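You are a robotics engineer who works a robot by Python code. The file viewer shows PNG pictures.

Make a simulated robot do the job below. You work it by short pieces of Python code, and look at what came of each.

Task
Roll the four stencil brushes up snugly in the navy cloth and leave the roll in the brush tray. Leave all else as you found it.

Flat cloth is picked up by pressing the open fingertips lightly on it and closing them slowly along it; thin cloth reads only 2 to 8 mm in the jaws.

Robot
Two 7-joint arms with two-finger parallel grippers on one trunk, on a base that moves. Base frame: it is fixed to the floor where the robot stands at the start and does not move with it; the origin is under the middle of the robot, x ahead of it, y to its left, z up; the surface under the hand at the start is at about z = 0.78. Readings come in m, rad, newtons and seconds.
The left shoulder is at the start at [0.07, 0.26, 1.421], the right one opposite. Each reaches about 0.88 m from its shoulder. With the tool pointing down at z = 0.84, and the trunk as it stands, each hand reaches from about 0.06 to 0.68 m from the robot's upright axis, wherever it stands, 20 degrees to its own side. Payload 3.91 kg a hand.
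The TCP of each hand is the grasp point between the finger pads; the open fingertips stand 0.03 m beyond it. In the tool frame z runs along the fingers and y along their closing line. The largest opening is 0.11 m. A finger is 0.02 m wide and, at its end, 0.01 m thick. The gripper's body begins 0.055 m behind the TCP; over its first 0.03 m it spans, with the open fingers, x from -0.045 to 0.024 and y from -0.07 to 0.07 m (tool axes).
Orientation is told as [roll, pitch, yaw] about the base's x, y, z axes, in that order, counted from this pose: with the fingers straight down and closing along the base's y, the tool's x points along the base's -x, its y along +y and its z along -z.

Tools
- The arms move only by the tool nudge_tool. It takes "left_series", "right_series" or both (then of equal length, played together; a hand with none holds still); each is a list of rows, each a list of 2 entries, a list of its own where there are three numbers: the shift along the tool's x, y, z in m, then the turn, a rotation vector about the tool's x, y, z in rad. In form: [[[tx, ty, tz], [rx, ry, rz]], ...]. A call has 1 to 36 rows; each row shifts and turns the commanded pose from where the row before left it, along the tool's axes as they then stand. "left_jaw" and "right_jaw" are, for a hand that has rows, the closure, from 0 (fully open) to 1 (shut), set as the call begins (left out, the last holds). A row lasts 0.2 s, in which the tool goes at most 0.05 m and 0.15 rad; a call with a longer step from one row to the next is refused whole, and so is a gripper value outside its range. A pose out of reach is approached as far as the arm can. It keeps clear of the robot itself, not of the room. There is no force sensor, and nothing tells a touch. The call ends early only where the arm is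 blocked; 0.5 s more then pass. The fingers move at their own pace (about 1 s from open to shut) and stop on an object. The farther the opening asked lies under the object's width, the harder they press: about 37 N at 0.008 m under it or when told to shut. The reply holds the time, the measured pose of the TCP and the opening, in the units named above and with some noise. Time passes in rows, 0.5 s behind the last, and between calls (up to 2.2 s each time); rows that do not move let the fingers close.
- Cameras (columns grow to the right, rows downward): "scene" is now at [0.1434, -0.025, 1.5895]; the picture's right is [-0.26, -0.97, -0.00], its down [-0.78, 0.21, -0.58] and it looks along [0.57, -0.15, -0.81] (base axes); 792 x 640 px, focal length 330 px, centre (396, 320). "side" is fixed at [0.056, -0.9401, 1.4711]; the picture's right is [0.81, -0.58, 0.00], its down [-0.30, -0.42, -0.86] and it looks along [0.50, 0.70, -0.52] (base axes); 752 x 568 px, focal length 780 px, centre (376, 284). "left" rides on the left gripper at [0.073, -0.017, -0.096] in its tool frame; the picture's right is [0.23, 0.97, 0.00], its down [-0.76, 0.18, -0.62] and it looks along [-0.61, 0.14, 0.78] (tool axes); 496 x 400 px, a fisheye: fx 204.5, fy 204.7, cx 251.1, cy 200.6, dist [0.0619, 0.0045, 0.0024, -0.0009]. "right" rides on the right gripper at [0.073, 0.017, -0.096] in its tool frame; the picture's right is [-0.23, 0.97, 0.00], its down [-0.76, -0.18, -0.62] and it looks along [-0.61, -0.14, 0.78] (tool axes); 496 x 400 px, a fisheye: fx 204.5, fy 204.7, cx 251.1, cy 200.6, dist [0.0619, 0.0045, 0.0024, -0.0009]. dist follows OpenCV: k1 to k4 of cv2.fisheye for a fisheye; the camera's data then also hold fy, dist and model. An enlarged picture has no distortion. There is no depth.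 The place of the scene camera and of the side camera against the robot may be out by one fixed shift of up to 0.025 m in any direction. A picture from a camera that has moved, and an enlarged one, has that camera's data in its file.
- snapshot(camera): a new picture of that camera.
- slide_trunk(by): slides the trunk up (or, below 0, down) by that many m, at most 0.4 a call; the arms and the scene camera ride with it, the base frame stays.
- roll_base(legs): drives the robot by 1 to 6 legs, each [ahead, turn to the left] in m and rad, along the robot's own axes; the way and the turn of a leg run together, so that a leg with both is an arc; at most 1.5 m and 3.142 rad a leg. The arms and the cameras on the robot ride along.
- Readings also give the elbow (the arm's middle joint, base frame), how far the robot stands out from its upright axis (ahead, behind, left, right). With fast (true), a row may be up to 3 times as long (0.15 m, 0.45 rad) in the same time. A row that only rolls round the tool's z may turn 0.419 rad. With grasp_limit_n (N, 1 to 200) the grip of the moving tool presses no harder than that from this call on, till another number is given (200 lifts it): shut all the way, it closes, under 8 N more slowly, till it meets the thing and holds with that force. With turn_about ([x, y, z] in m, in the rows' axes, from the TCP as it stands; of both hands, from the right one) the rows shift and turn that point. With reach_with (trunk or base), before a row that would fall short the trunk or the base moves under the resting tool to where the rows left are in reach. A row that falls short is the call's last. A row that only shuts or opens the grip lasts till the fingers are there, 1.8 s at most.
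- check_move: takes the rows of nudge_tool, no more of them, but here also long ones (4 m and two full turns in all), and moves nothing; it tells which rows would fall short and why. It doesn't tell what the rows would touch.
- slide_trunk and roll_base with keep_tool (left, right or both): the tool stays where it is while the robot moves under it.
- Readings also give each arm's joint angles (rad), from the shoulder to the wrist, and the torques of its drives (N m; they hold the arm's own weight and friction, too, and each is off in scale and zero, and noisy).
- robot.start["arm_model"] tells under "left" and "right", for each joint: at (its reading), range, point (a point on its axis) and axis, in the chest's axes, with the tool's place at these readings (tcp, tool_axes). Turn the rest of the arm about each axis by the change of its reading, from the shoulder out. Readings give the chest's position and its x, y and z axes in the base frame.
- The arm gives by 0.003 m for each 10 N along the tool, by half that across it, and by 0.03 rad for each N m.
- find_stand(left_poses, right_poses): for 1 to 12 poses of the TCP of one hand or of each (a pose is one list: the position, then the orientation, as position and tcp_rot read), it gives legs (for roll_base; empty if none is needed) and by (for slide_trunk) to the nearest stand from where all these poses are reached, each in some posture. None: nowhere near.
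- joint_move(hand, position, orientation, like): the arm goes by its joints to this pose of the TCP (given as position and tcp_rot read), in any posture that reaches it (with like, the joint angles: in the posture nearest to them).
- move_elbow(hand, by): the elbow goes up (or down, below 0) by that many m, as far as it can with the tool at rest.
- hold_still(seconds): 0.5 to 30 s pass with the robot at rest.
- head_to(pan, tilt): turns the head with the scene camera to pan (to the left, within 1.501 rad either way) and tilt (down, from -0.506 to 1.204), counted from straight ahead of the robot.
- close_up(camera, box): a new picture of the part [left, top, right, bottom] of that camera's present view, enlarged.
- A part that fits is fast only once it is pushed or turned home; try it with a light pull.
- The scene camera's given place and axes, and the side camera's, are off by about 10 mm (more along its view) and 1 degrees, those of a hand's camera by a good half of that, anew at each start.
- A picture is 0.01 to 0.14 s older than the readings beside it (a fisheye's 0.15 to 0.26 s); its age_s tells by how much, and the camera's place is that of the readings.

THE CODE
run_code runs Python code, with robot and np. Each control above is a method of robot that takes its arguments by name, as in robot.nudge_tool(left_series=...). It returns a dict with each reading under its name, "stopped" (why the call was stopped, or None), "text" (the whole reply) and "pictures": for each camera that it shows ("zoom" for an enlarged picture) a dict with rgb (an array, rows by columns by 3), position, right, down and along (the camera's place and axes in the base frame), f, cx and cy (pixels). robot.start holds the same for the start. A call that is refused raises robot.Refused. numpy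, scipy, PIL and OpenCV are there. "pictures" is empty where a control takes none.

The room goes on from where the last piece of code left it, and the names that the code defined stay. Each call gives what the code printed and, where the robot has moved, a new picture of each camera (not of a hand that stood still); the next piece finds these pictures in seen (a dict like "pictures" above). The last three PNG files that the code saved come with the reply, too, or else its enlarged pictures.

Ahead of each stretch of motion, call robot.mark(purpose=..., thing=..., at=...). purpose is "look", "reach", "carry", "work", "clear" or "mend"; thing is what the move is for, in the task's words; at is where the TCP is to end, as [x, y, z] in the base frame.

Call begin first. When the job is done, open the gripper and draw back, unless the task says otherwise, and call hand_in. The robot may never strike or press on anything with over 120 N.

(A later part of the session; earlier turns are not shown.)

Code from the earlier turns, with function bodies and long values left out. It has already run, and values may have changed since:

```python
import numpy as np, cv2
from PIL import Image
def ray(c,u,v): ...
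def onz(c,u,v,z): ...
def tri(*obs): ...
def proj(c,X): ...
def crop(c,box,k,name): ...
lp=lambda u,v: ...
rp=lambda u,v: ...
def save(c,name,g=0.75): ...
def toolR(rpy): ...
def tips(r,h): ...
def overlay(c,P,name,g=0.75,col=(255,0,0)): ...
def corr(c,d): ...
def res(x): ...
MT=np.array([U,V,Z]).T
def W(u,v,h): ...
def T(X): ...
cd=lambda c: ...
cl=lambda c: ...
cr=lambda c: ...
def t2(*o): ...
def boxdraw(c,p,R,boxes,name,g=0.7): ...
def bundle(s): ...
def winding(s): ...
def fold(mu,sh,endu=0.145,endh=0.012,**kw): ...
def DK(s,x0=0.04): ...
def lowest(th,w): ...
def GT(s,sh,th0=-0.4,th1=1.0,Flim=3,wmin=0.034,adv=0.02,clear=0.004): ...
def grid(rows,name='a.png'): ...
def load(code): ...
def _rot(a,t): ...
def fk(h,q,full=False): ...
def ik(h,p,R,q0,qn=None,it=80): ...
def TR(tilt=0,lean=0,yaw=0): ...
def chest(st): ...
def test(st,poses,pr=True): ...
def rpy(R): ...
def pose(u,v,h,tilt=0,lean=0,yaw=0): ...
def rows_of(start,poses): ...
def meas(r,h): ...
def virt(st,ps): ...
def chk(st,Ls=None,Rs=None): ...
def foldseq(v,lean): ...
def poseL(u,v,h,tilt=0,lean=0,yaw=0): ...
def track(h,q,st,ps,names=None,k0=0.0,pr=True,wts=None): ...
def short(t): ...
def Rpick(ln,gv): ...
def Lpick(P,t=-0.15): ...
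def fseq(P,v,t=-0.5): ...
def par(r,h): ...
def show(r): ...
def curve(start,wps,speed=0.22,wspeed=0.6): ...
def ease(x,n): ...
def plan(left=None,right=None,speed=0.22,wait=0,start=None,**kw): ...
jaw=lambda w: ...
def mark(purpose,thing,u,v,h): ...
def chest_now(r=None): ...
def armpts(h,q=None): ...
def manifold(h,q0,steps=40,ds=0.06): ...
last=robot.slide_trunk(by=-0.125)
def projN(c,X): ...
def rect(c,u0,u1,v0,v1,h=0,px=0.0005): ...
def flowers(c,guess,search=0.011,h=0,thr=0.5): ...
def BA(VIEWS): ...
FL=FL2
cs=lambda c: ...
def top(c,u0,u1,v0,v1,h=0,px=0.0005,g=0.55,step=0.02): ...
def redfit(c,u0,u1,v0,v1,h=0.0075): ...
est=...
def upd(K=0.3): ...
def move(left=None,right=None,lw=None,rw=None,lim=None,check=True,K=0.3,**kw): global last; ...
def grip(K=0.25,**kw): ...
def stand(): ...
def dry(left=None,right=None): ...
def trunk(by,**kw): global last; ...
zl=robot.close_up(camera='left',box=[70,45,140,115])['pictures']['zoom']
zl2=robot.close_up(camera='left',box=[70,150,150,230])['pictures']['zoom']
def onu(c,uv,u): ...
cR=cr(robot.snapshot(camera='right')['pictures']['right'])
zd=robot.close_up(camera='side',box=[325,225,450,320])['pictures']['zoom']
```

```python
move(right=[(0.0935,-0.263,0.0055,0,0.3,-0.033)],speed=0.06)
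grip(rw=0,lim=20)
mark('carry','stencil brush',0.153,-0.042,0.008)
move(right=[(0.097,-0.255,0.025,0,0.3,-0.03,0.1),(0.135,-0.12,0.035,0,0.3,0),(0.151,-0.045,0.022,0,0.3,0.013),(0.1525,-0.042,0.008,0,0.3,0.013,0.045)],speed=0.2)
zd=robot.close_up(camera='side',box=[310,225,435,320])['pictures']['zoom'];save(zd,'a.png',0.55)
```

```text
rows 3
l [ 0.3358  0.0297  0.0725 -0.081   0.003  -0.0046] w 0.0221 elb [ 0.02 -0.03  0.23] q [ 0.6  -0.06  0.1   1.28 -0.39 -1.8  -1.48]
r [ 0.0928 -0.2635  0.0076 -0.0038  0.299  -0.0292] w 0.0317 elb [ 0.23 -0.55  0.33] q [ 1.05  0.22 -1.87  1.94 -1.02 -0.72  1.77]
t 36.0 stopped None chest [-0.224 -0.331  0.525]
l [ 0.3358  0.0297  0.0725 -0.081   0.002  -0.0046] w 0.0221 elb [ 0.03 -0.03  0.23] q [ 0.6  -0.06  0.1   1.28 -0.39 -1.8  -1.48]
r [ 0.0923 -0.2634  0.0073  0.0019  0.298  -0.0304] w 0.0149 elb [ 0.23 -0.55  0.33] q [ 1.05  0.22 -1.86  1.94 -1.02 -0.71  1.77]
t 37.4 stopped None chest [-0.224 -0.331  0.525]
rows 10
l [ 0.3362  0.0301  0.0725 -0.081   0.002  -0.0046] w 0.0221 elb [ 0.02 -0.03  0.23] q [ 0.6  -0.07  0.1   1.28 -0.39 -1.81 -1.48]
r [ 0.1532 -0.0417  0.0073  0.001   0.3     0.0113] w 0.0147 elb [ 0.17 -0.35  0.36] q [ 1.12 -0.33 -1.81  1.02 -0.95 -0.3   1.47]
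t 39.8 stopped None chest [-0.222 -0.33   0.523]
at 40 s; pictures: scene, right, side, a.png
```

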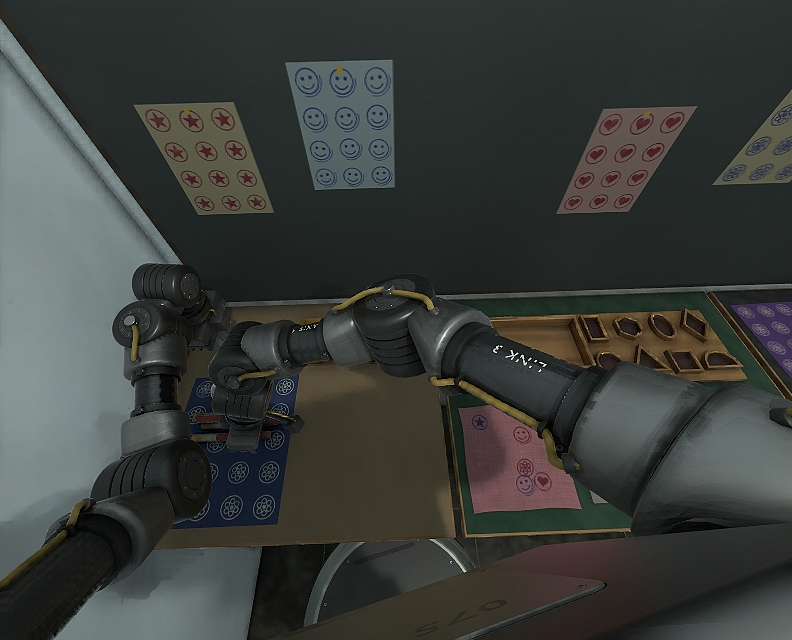

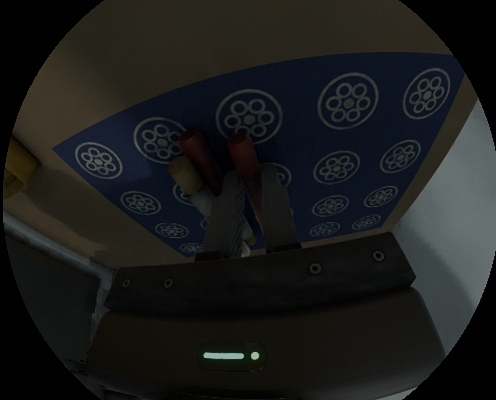

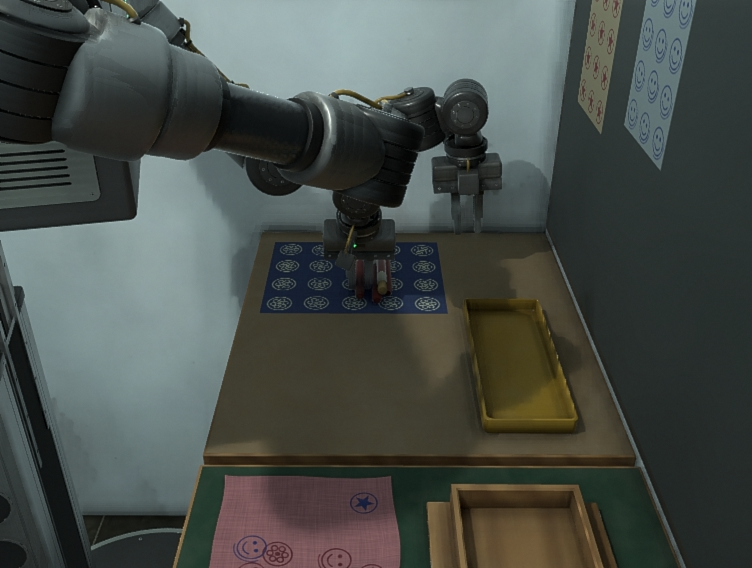

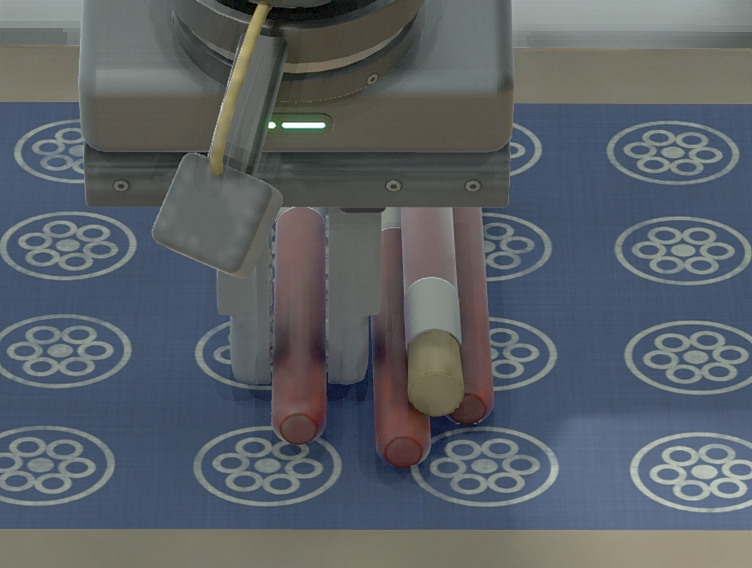

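```python
def clothpose(c,guess=(0,0,0),h=0.0,keys=None):
    du,dv,a=guess;Rz=np.array([[np.cos(a),-np.sin(a)],[np.sin(a),np.cos(a)]]);c0=np.array([0.15,0])
    f=flowers(c,{k:Rz@(FL[k]-c0)+c0+[du,dv] for k in (keys or FL)},h=h,thr=0.6)
    A_=np.array([FL[k]-c0 for k in f]);B_=np.array([f[k][:2] for k in f])-c0;a0,b0=A_.mean(0),B_.mean(0)
    a=np.arctan2(np.cross(np.c_[A_-a0,0*A_[:,0]],np.c_[B_-b0,0*A_[:,0]])[:,2].sum(),((A_-a0)*(B_-b0)).sum());Rz=np.array([[np.cos(a),-np.sin(a)],[np.sin(a),np.cos(a)]])
    t=b0-Rz@a0;return np.r_[t,a,len(f),np.abs(A_@Rz.T+t-B_).max()]
sn=robot.close_up(camera='scene',box=[130,360,330,540])['pictures']['zoom']
print(clothpose(cs(sn)),clothpose(cd(zd)),clothpose(cl(robot.snapshot(camera='left')['pictures']['left'])),clothpose(cr(seen['right'])))
def fs(v,dz,t=-0.5):
    return [(a,v,b-dz,c) for a,b,c in[(0.272,0.05,0),(0.272,0,0),(0.25,0.05,-0.2),(0.19,0.04,t),(0.14,0.07,-0.3),(0.02,0.04,0),(0.02,0,0),(0.06,0.07,-0.2),(0.16,0.12,-0.3),(0.25,0.07,-0.15),(0.28,0.01,0)]]
for vc in(-0.14,-0.18):
    for dz in(0.03,0.07):
        print(vc,dz,short(dry(left=[(0.335,0.03,0.07,-0.08)]*4+fs(vc+0.07,dz),right=[(0.152,-0.045,0.04,0,0.3),(0.176,-0.10,0.0,0,0.1),(0.176,-0.10+vc,0,0,0.1),(0.2,-0.10+vc,0.03,0,0.1)]+fs(vc-0.07,dz))))
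```

```text
[-0.0055  0.0006  0.0047  6.      0.0001] [-0.0062  0.0017  0.0047  8.      0.0002] [-0.0056  0.0009  0.0074 10.      0.0004] [-0.0052 -0.0017 -0.0016 12.      0.0017]
-0.14 0.03 OK
-0.14 0.07 OK
-0.18 0.03 OK
-0.18 0.07 OK
at 40 s; pictures: scene, side, 192_zoom.png
```

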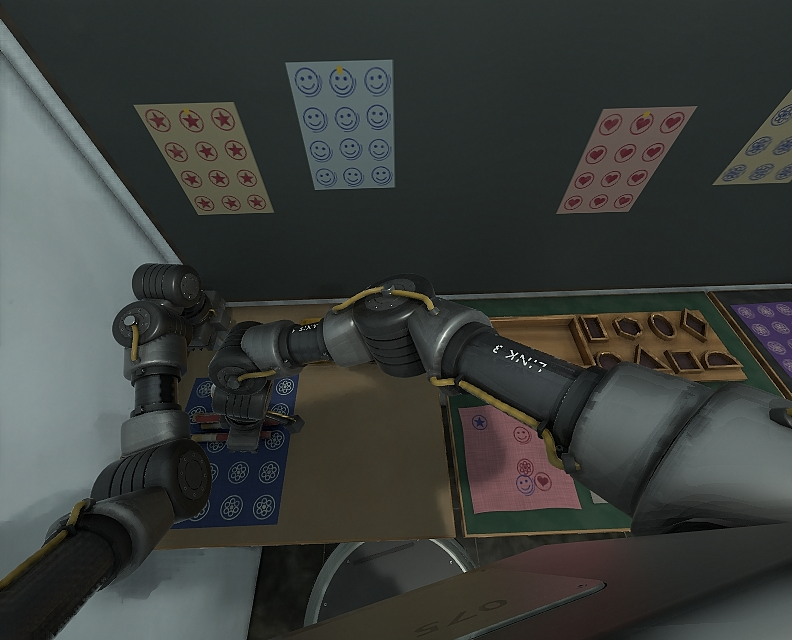

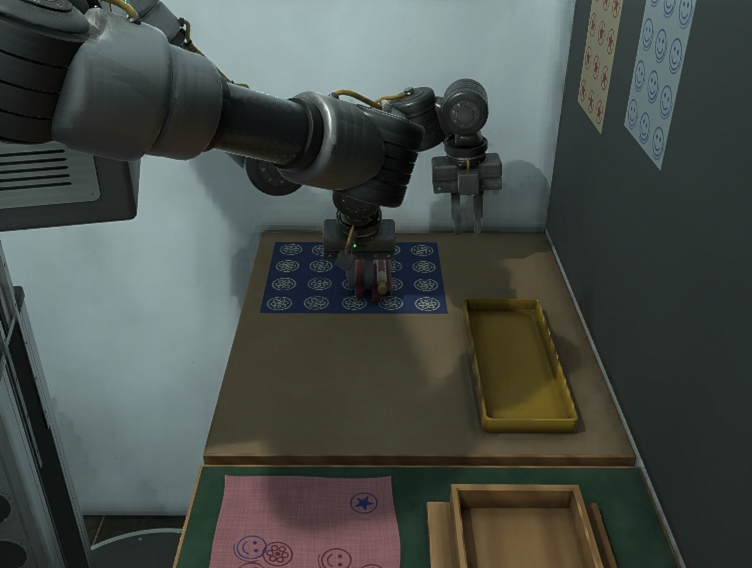

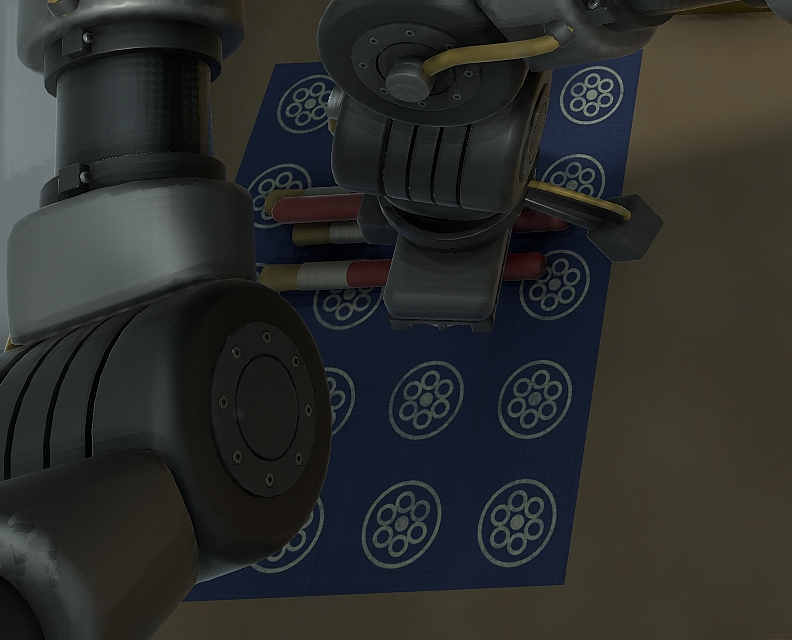

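```python
e=est['right'].copy()
move(right=[(e[0]-0.0012,e[1],e[2]+0.002,0,0.3,0.012,0.01),(e[0]-0.0018,e[1]-0.006,0.03,0,0.29,0.01,0.06),(0.158,-0.065,0.045,0,0.24,0.005,0.1)],rw=0.0192,wait=1)
mark('work','navy cloth',0.176,-0.102,0.0)
move(right=[(0.174,-0.1,0.034,0,0.12,0,0.08),(0.176,-0.102,0.006,0,0.08,0,0.06)],rw=0.10)
tq0=np.array(last['right_joint torques']);print(tq0)
move(right=[(0.176,-0.102,0.0003,0,0.08,0)],speed=0.02,K=0)
print(np.array(last['right_joint torques'])-tq0)
zd=robot.close_up(camera='side',box=[320,235,445,330])['pictures']['zoom'];save(zd,'a.png',0.55)
```

```text
rows 7
l [ 0.3361  0.0299  0.0726 -0.081   0.002  -0.0046] w 0.0221 elb [ 0.02 -0.03  0.23] q [ 0.6  -0.07  0.1   1.28 -0.39 -1.81 -1.48]
r [ 0.1598 -0.0656  0.0461 -0.0019  0.242   0.0045] w 0.0197 elb [ 0.19 -0.36  0.39] q [ 1.19 -0.28 -1.74  1.16 -1.11 -0.32  1.58]
t 41.9 stopped None chest [-0.222 -0.33   0.523]
rows 7
l [ 0.3362  0.0298  0.0726 -0.081   0.002  -0.0046] w 0.0221 elb [ 0.02 -0.03  0.23] q [ 0.6  -0.07  0.1   1.28 -0.39 -1.81 -1.48]
r [ 0.175  -0.1024  0.0048 -0.002   0.082   0.0008] w 0.0999 elb [ 0.18 -0.35  0.38] q [ 1.15 -0.34 -1.82  0.96 -1.18 -0.26  1.51]
t 43.7 stopped None chest [-0.222 -0.33   0.523]
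[17.37 -6.94  4.69  2.32  0.15  0.1   0.06]
rows 3
l [ 0.3357  0.029   0.0716 -0.081   0.003  -0.0046] w 0.0221 elb [ 0.02 -0.03  0.23] q [ 0.6  -0.07  0.1   1.28 -0.39 -1.81 -1.48]
r [ 0.1764 -0.1028  0.0034  0.      0.082   0.001 ] w 0.0999 elb [ 0.17 -0.35  0.38] q [ 1.15 -0.34 -1.82  0.94 -1.17 -0.26  1.5 ]
t 44.5 stopped None chest [-0.224 -0.33   0.524]
[-2.73  1.21 -1.05  0.46 -0.06  0.   -0.01]
at 45 s; pictures: scene, right, side, a.png
```

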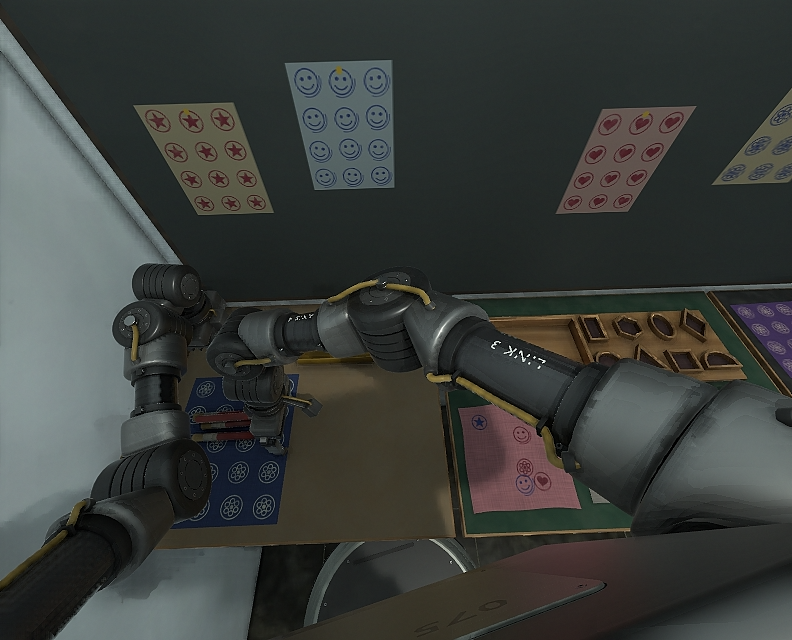

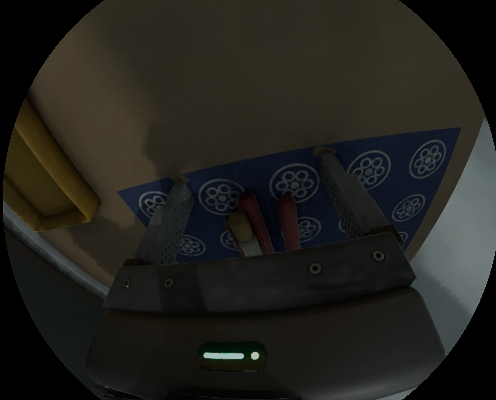

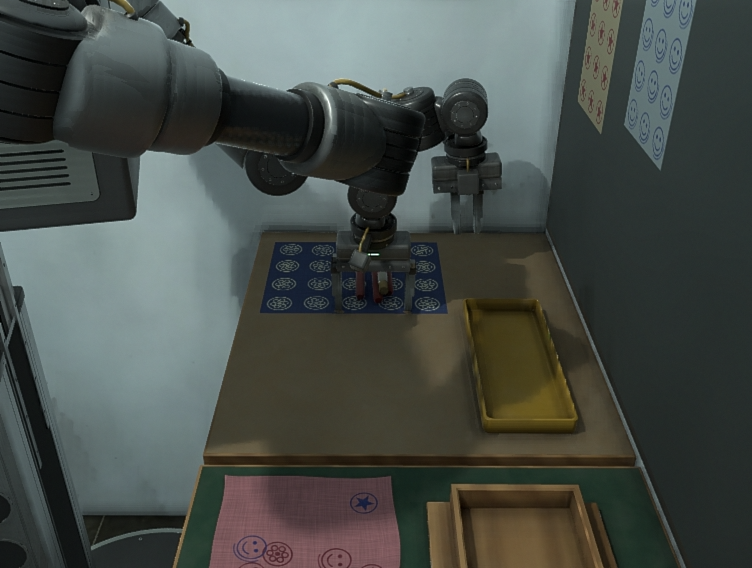

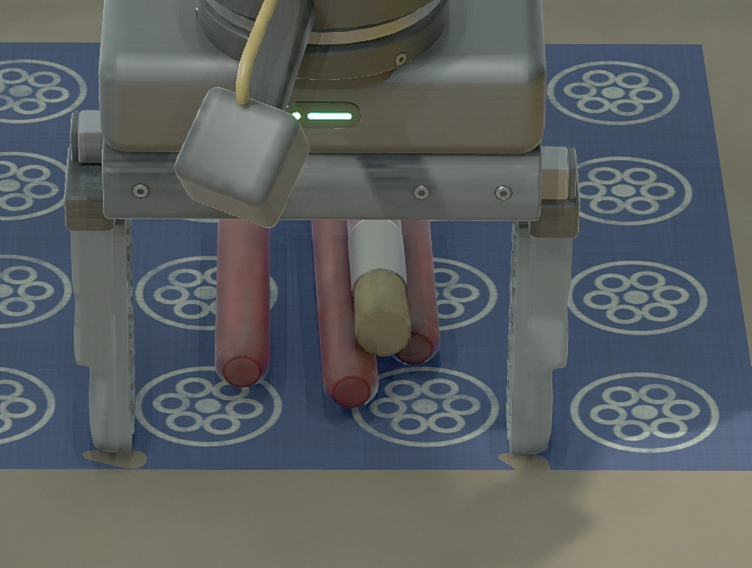

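```python
mark('work','navy cloth',0.176,-0.262,0.0)
move(right=[(0.176,-0.142,0.0005,0,0.07,0)],speed=0.05,K=0)
print(np.array(last['right_joint torques'])-tq0)
zd=robot.close_up(camera='side',box=[255,235,455,355])['pictures']['zoom'];save(zd,'a.png',0.55)
```

```text
rows 6
l [ 0.3359  0.0295  0.0712 -0.081   0.002  -0.0046] w 0.0221 elb [ 0.02 -0.03  0.23] q [ 0.6  -0.06  0.1   1.28 -0.39 -1.8  -1.48]
r [ 0.1752 -0.1401  0.0024 -0.001   0.071  -0.0001] w 0.0999 elb [ 0.2  -0.38  0.37] q [ 1.16 -0.23 -1.82  1.15 -1.19 -0.3   1.58]
t 46.2 stopped None chest [-0.224 -0.331  0.524]
[-2.65  4.05 -1.77  0.32 -0.74  0.02  0.11]
at 46 s; pictures: scene, right, side, a.png
```

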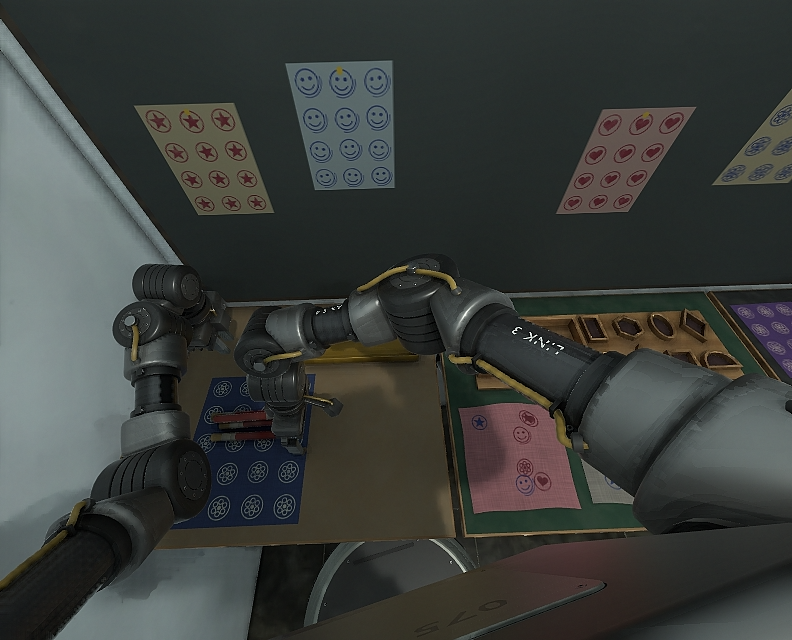

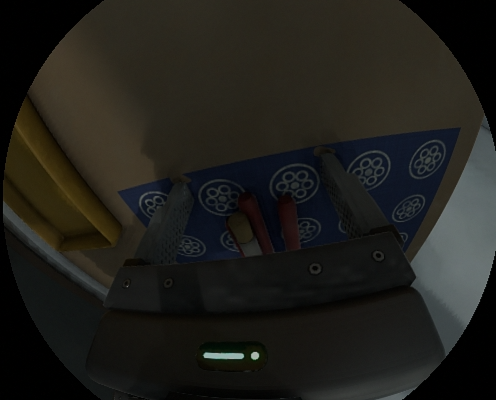

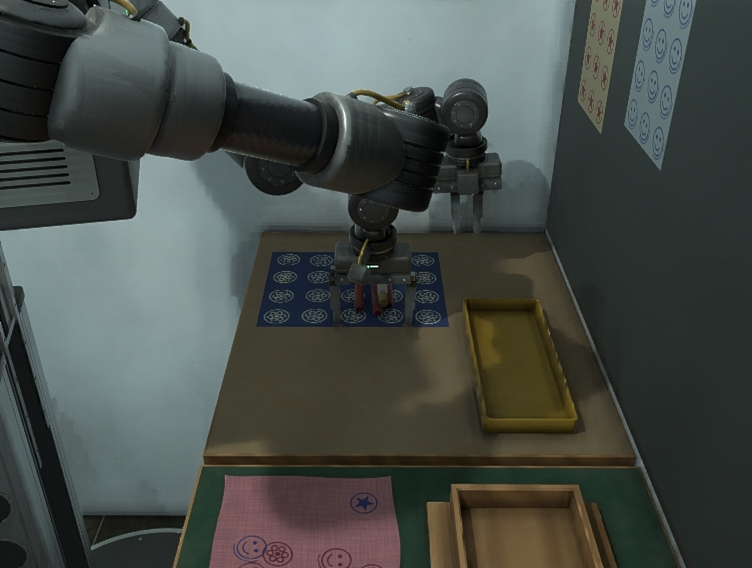

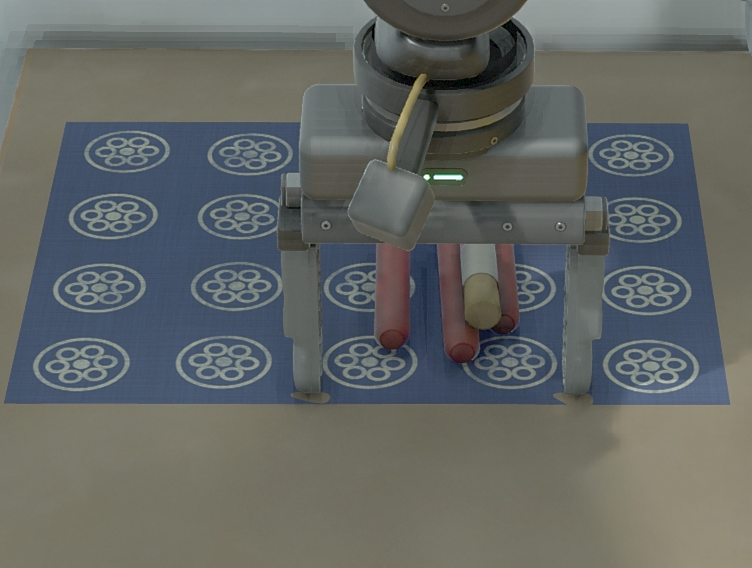

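```python
move(right=[(0.176,-0.262,0.0007,0,0.02,0)],speed=0.08,K=0)
print(np.array(last['right_joint torques'])-tq0)
sn=robot.close_up(camera='scene',box=[180,360,400,540])['pictures']['zoom']
print(clothpose(cs(sn),(-0.006,-0.158,0)),clothpose(cr(robot.snapshot(camera='right')['pictures']['right']),(-0.006,-0.158,0)))
vc=-0.158
for dz in(0,0.04):
    print(dz,short(dry(left=[(0.335,0.03,0.07,-0.08)]+fs(vc+0.07,dz),right=[(0.176,-0.262,0.04)]+fs(vc-0.07,dz))))
```

```text
rows 9
l [ 0.3361  0.0294  0.0712 -0.081   0.002  -0.0046] w 0.0221 elb [ 0.02 -0.03  0.23] q [ 0.6  -0.06  0.1   1.27 -0.39 -1.8  -1.48]
r [ 0.1778 -0.2614  0.0024  0.      0.022   0.001 ] w 0.0999 elb [ 0.24 -0.48  0.37] q [ 1.17  0.06 -1.84  1.56 -1.25 -0.4   1.71]
t 48.4 stopped None chest [-0.223 -0.328  0.525]
[-0.81  4.72 -0.91  1.62 -0.4  -0.07  0.05]
[-0.0052 -0.1591  0.0081 12.      0.0002] [-0.005  -0.1601  0.0018  7.      0.0003]
0 left : row 7 (row 7: joint 6 at its end ; short by 0.009 m and 0.035 rad
0.04 OK
at 48 s; pictures: scene, right, side, 213_zoom.png
```

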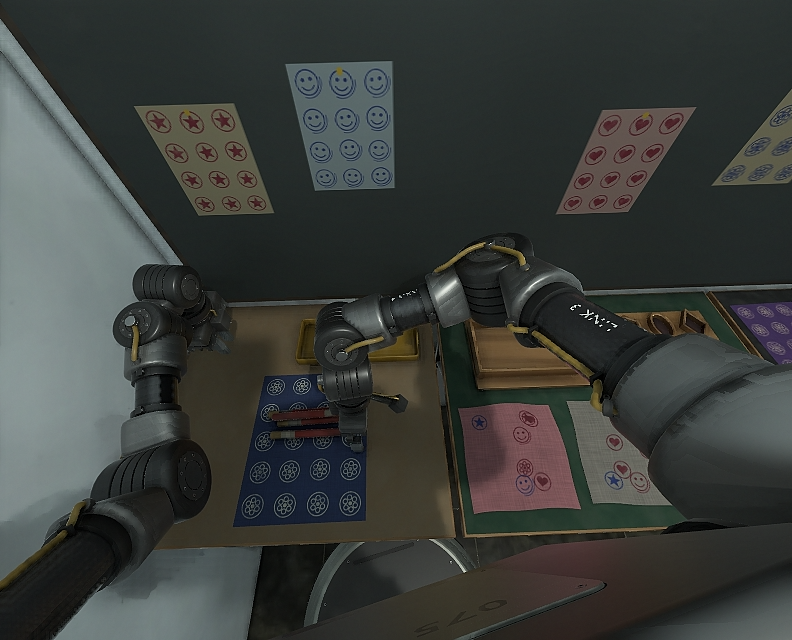

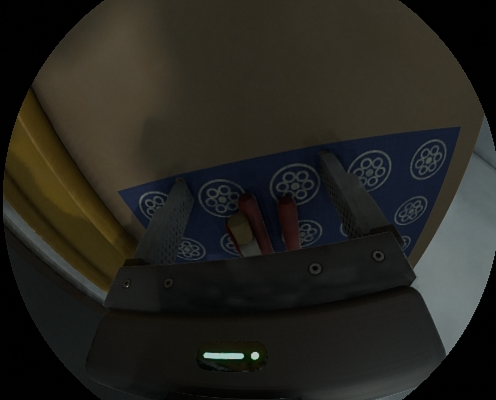

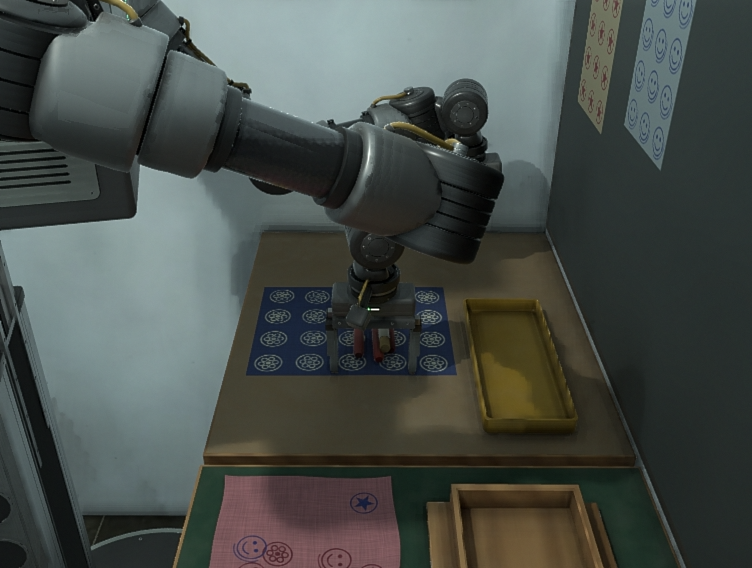

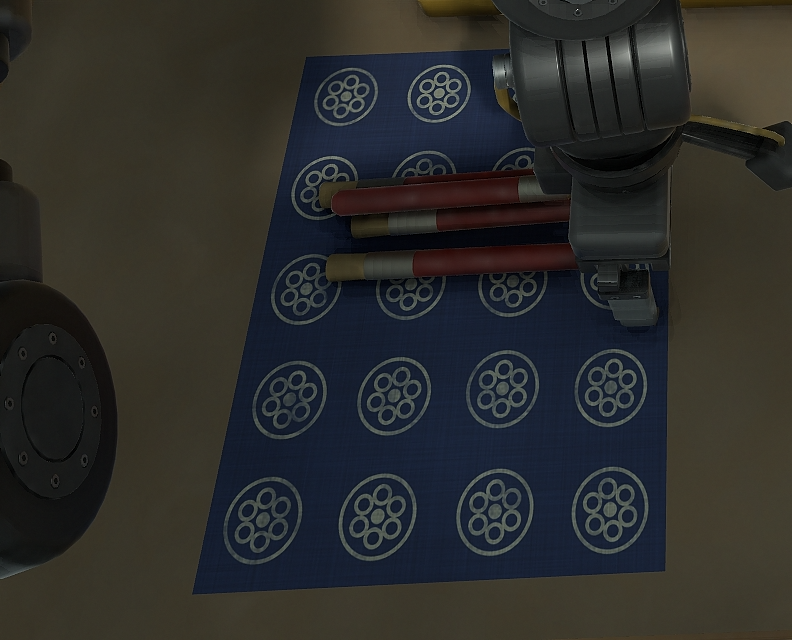

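```python
vc=-0.1595;vL,vR=vc+0.07,vc-0.07
mark('reach','navy cloth, far edge',0.271,vR,0.0)
trunk(0.045)
move(left=[(0.285,-0.07,0.05,-0.02,0,0),(0.271,vL,0.008,0,0,0.005,0.1)],right=[(0.25,-0.238,0.045,0,0,0.005),(0.2715,vR,0.008,0,0,0.005,0.08)],lw=0.038,rw=0.038,speed=0.18,K=0.4)
zl=robot.close_up(camera='left',box=[170,90,340,250])['pictures']['zoom']
zr=robot.close_up(camera='right',box=[170,90,340,250])['pictures']['zoom']
def sv2(cs_,name,g=0.5): Image.fromarray(np.hstack([np.clip(255*(c['rgb']/255.)**g,0,255).astype(np.uint8) for c in cs_])).save(name)
sv2([zl,zr],'a.png')
print(clothpose(cl(robot.snapshot(camera='left')['pictures']['left']),(-0.005,vc,0)),clothpose(cr(robot.snapshot(camera='right')['pictures']['right']),(-0.005,vc,0)),est)
```

```text
l [ 0.3369  0.0296  0.1155 -0.081   0.002  -0.0046] w 0.0221 elb [ 0.02 -0.03  0.28] q [ 0.6  -0.07  0.1   1.27 -0.41 -1.8  -1.46]
r [ 0.1763 -0.2624  0.0454  0.      0.02    0.001 ] w 0.0999 elb [ 0.24 -0.48  0.41] q [ 1.17  0.06 -1.84  1.56 -1.25 -0.4   1.72]
t 49.7 stopped None chest [-0.223 -0.331  0.569]
rows 8
l [ 0.2721 -0.0905  0.008   0.003  -0.003   0.0046] w 0.038 elb [-0.04 -0.07  0.23] q [ 0.4  -0.11 -0.18  1.24 -0.36 -1.65 -1.22]
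r [ 0.2714 -0.2303  0.0079  0.007  -0.005   0.001 ] w 0.054 elb [ 0.22 -0.43  0.41] q [ 1.16 -0.09 -1.88  0.96 -1.12 -0.18  1.29]
t 51.8 stopped None chest [-0.223 -0.331  0.569]
[-0.0063 -0.159   0.013  10.      0.0005] [-0.0047 -0.1593  0.0019  9.      0.001 ] {'left': array([ 0.2714, -0.0899,  0.008 ,  0.0012, -0.0012,  0.0048]), 'right': array([ 0.2715, -0.2298,  0.008 ,  0.0028, -0.002 ,  0.0034])}
at 52 s; pictures: scene, right, left, side, a.png
```

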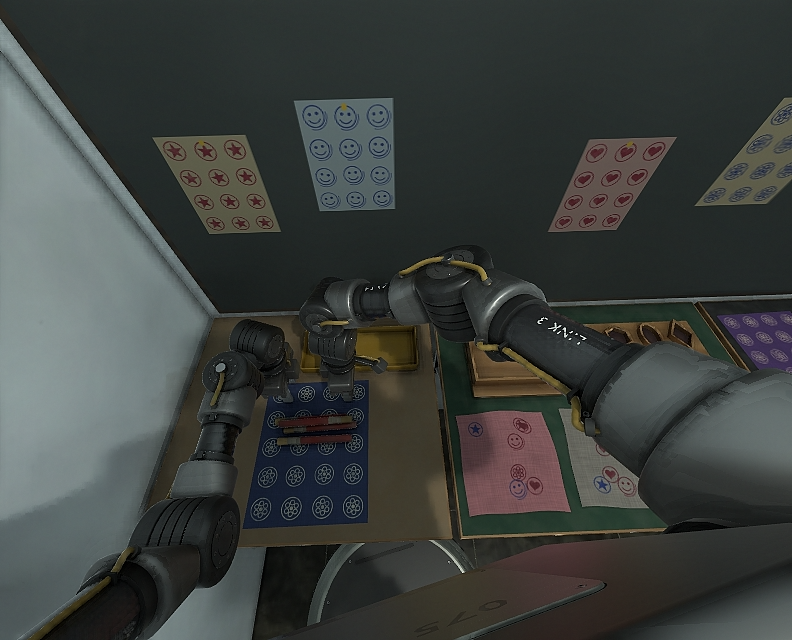

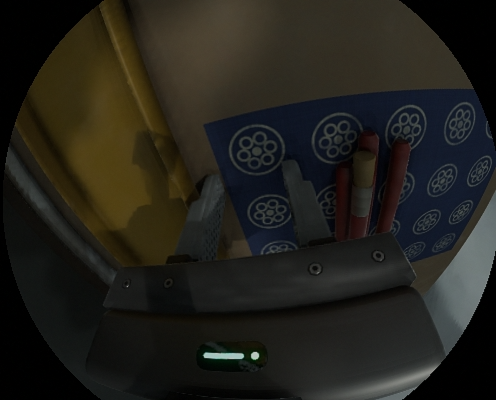

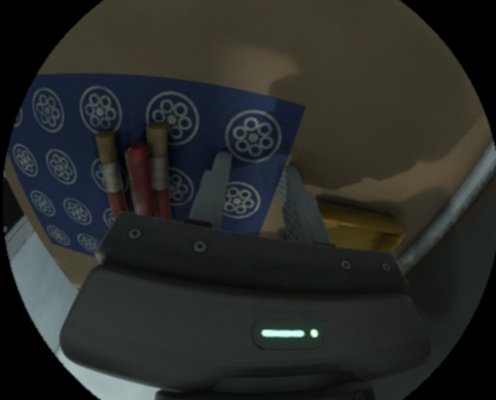

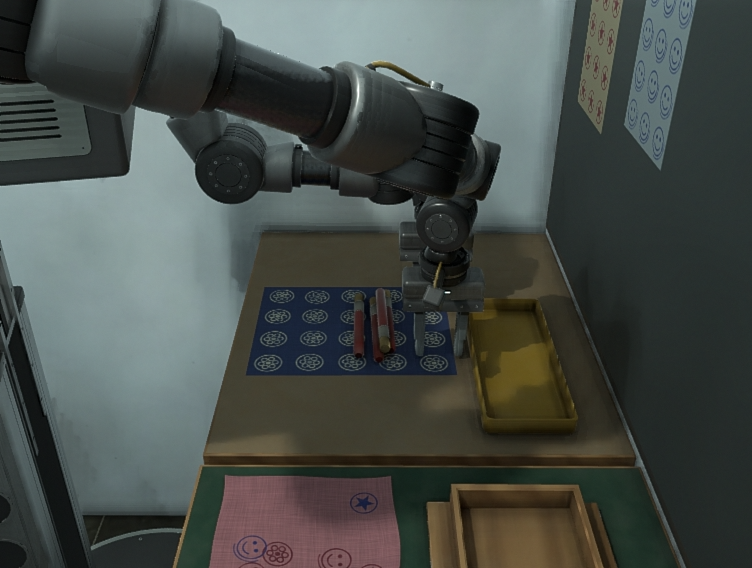

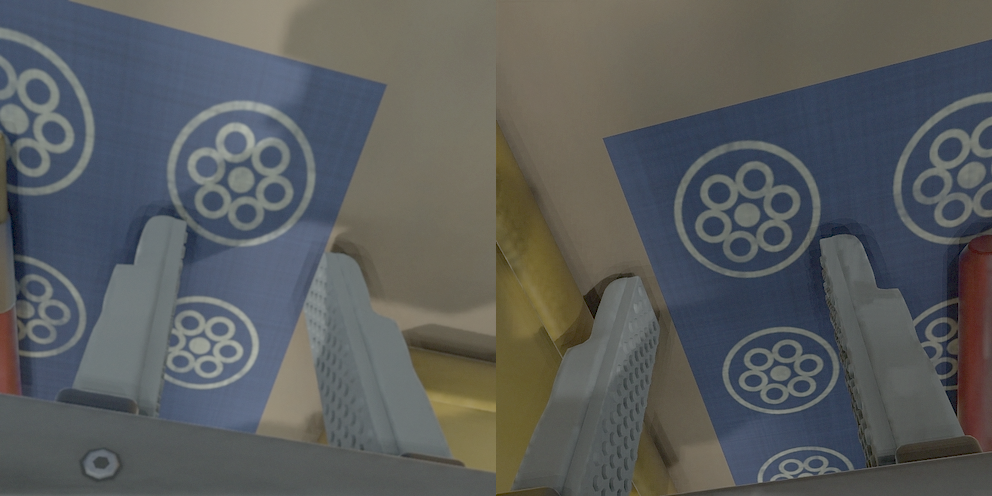

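```python
tL=np.array(last['left_joint torques']);tR=np.array(last['right_joint torques'])
move(left=[(0.2695,vL,0.005,0,0,0.005),(0.2695,vL,0.0012,0,0,0.005)],right=[(0.2705,vR,0.005,0,0,0.005),(0.2705,vR,0.0012,0,0,0.005)],speed=0.012,K=0)
print(np.array(last['left_joint torques'])-tL,np.array(last['right_joint torques'])-tR)
def hands(boxL=[170,90,340,250],boxR=[170,90,340,250],name='a.png'):
    global zl,zr
    zl=robot.close_up(camera='left',box=boxL)['pictures']['zoom'];zr=robot.close_up(camera='right',box=boxR)['pictures']['zoom'];sv2([zl,zr],name)
hands()
```

```text
rows 5
l [ 0.269  -0.0894  0.0025  0.003  -0.003   0.0046] w 0.038 elb [-0.04 -0.07  0.23] q [ 0.39 -0.1  -0.18  1.23 -0.36 -1.64 -1.22]
r [ 0.2706 -0.2301  0.0019 -0.004  -0.004   0.003 ] w 0.0378 elb [ 0.21 -0.43  0.41] q [ 1.14 -0.1  -1.89  0.94 -1.11 -0.2   1.29]
t 53.8 stopped None chest [-0.223 -0.332  0.571]
[ 0.17  0.51  0.71 -1.01  0.06  0.07  0.04] [-0.72  0.65 -0.43  0.34 -0.12  0.1  -0.05]
at 54 s; pictures: scene, right, left, side, a.png
```

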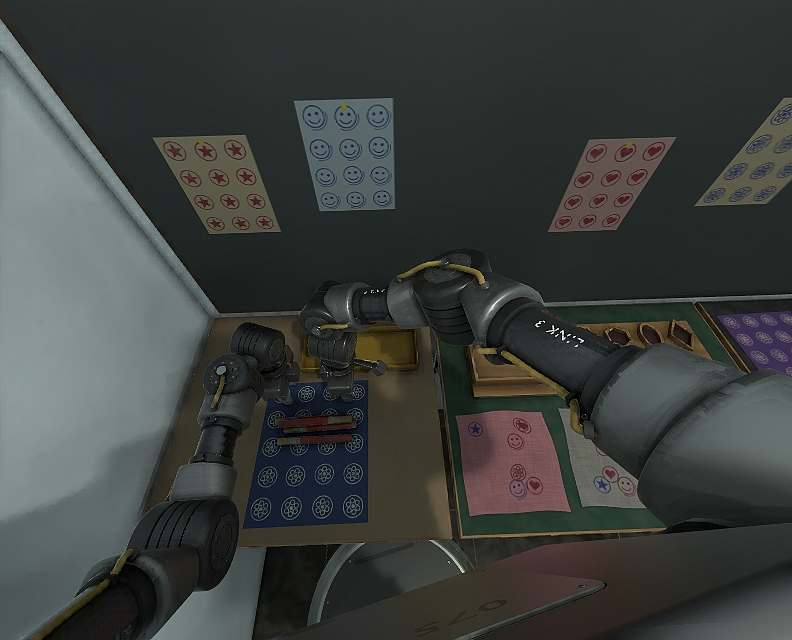

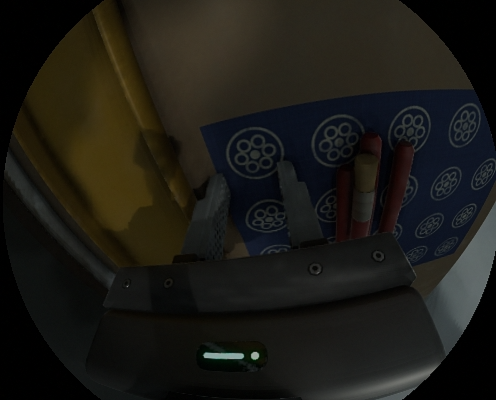

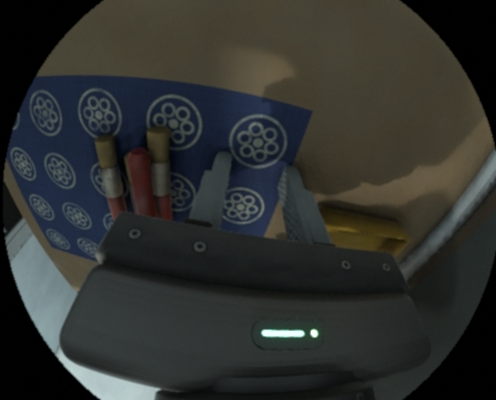

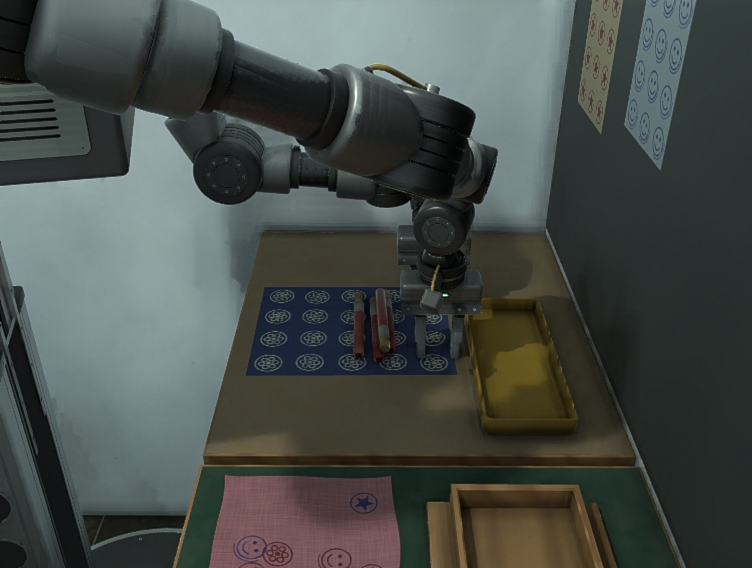

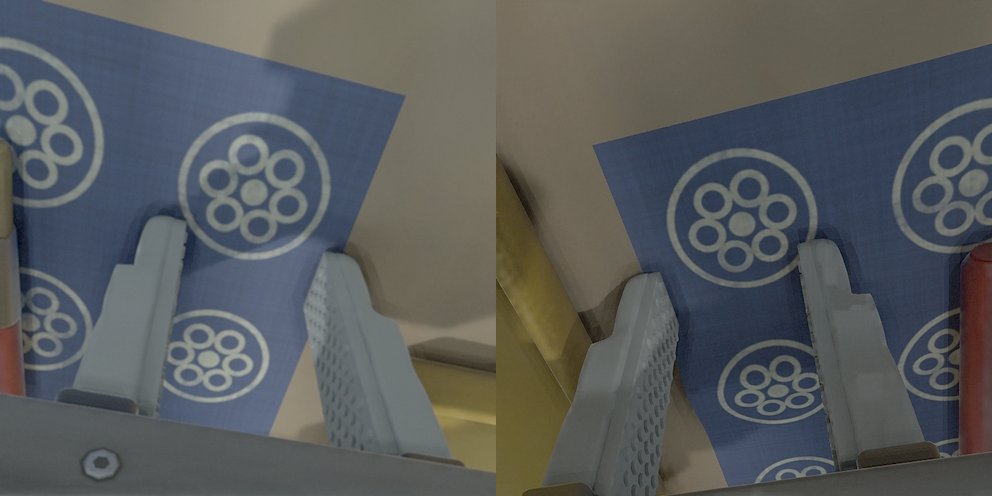

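```python
mark('work','navy cloth, far edge',0.27,vR,0.0)
move(left=[(0.2695,vL,0.0004,0,0,0.005)],right=[(0.2705,vR,0.0005,0,0,0.005)],speed=0.012,K=0,check=False)
print(np.array(last['left_joint torques'])-tL,np.array(last['right_joint torques'])-tR)
grip(lw=0,rw=0,lim=15,n=8,K=0)
hands()
zd=robot.close_up(camera='side',box=[340,290,480,395])['pictures']['zoom'];save(zd,'b.png',0.55)
```

```text
rows 2
l [ 0.2691 -0.0895  0.0024  0.003  -0.003   0.0046] w 0.038 elb [-0.04 -0.07  0.23] q [ 0.39 -0.1  -0.18  1.23 -0.36 -1.64 -1.22]
r [ 0.2706 -0.2301  0.0019 -0.004  -0.004   0.003 ] w 0.0378 elb [ 0.21 -0.43  0.41] q [ 1.14 -0.1  -1.89  0.94 -1.11 -0.2   1.29]
t 54.2 stopped None chest [-0.223 -0.332  0.571]
[ 0.48  0.98  0.13 -1.24  0.    0.36  0.01] [-1.72 -0.14 -0.52 -0.58  0.05  0.15 -0.06]
l [ 0.2689 -0.0898  0.0024  0.001  -0.001   0.0046] w 0.002 elb [-0.04 -0.07  0.23] q [ 0.39 -0.1  -0.19  1.23 -0.36 -1.64 -1.22]
r [ 0.2699 -0.2301  0.0019 -0.001   0.      0.006 ] w 0.0022 elb [ 0.22 -0.43  0.41] q [ 1.14 -0.09 -1.88  0.94 -1.11 -0.19  1.28]
t 58.3 stopped None chest [-0.223 -0.332  0.571]
at 58 s; pictures: scene, right, left, side, a.png, b.png
```

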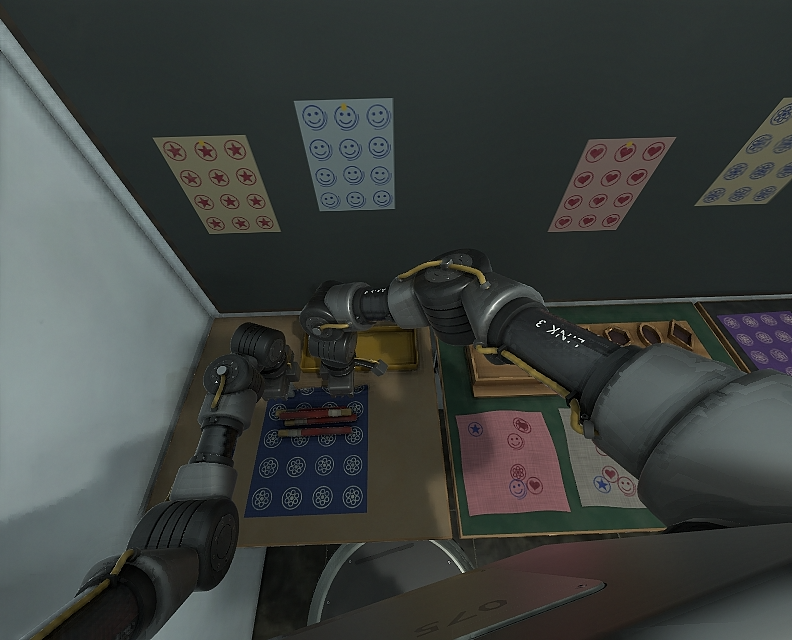

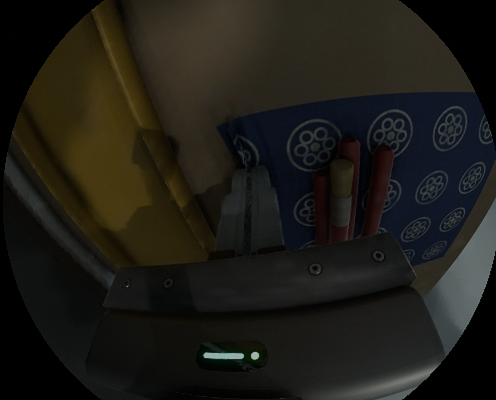

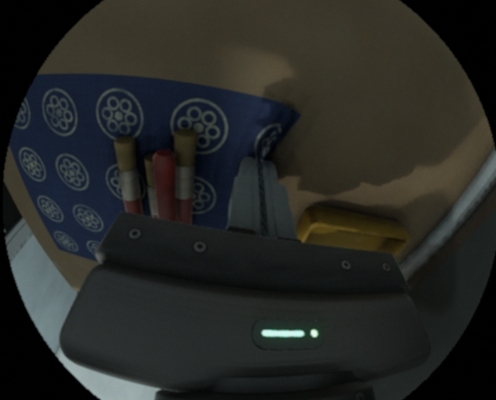

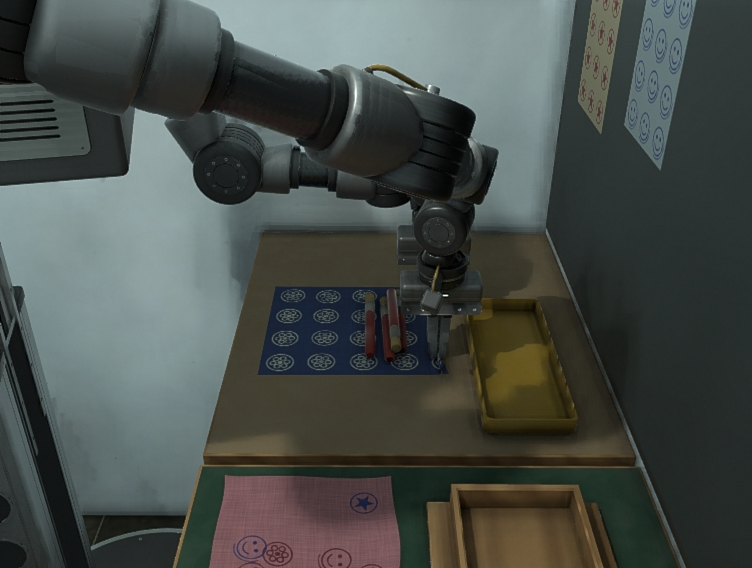

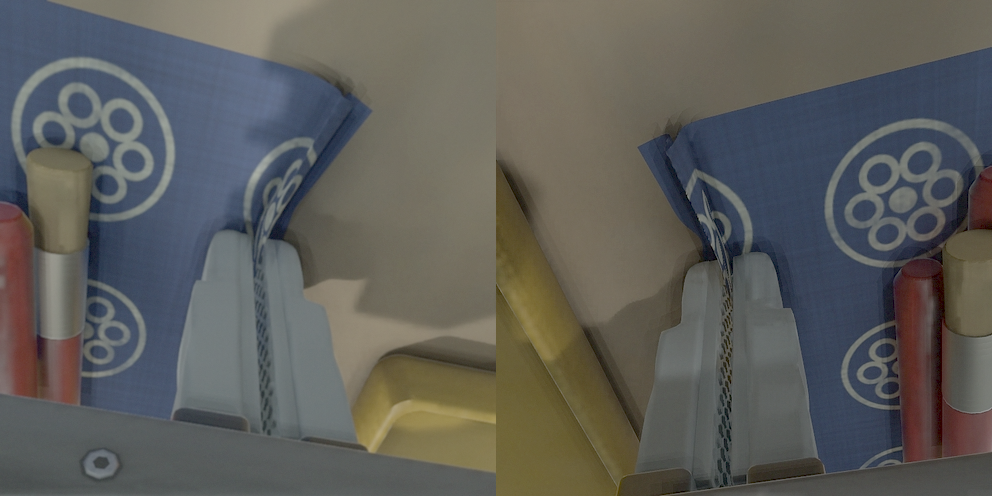

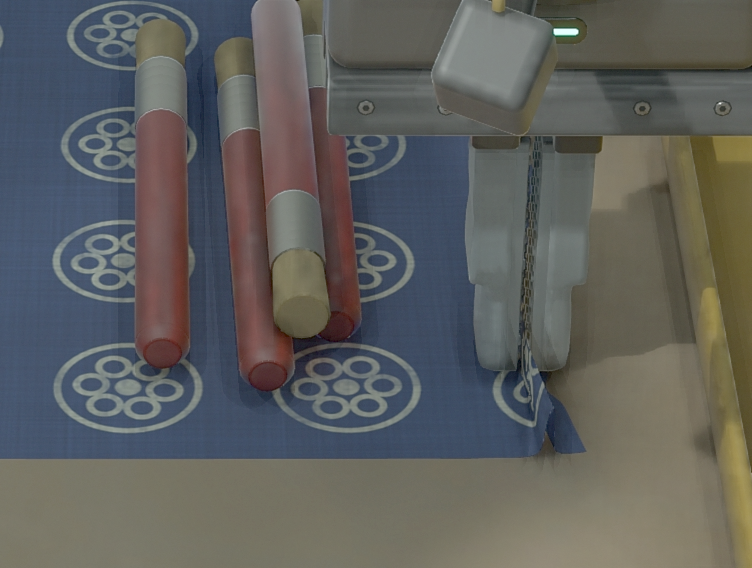

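```python
def onv(c,uv,v):
    p,d=ray(c,*uv);p=T(p);d=MT.T@d;return p+d*(v-p[1])/d[1]
for n,uv,v in[('Ne',(163,353),-0.0835),('Mi',(267,376),-0.0955),('F',(337,325),-0.072),('Tp',(302,312),-0.0845),('ridge',(541,408),-0.12),('ridgeL',(533,457),-0.12),('ridgeR',(556,452),-0.12),('corner',(585,451),-0.12),('tip',(523,370),-0.08)]:
    print(n,onv(cd(zd),uv,v+vc))
sn=robot.close_up(camera='scene',box=[245,370,385,470])['pictures']['zoom'];save(sn,'a.png',0.55)
```

```text
Ne [ 0.1727 -0.243   0.0098]
Mi [ 0.2007 -0.255   0.0112]
F [ 0.2202 -0.2315  0.0111]
Tp [ 0.2101 -0.244   0.0244]
ridge [ 0.2721 -0.2795  0.0195]
ridgeL [ 0.2708 -0.2795  0.0033]
ridgeR [ 0.2768 -0.2795  0.005 ]
corner [ 0.2845 -0.2795  0.0054]
tip [ 0.271  -0.2395  0.0021]
at 58 s; pictures: a.png
```

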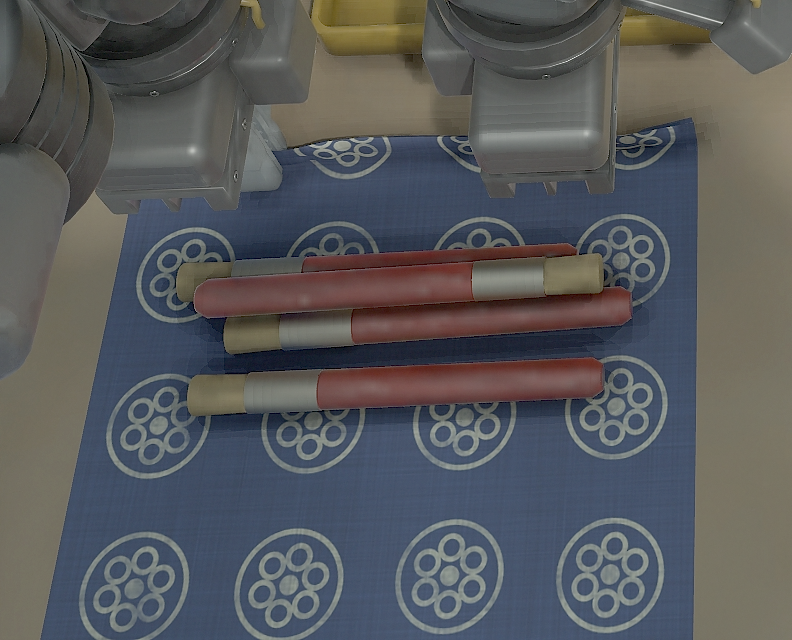

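```python
def both(wps,dl=-0.001,dr=0.0006,yaw=0.005,inset=0):
    return dict(left=[(w[0]+dl,vL-inset,w[1],w[2],0,yaw)+tuple(w[3:]) for w in wps],right=[(w[0]+dr,vR+inset,w[1],w[2],0,yaw)+tuple(w[3:]) for w in wps])
arc=[(0.2675,0.012,-0.03),(0.261,0.0245,-0.1),(0.246,0.0395,-0.25),(0.228,0.0445,-0.45),(0.214,0.0415,-0.65),(0.2055,0.036,-0.8)]
mark('work','navy cloth, far edge over the brushes',0.2,vR,0.036)
move(**both(arc),speed=0.06,wspeed=0.4)
hands([150,80,330,250],[170,80,350,250])
zd=robot.close_up(camera='side',box=[320,290,460,395])['pictures']['zoom'];save(zd,'b.png',0.55)
```

```text
rows 13
l [ 0.203  -0.0896  0.0372 -0.797  -0.0029  0.0106] w 0.002 elb [-0.21  0.08  0.22] q [ 0.05  0.43 -0.92  1.87  0.44 -0.92 -1.17]
r [ 0.2068 -0.2304  0.0361 -0.803  -0.      0.002 ] w 0.0022 elb [ 0.14 -0.5   0.28] q [ 0.7   0.05 -1.67  1.55 -0.67 -1.7   0.94]
t 63.5 stopped None chest [-0.223 -0.331  0.571]
at 64 s; pictures: scene, right, left, side, a.png, b.png
```

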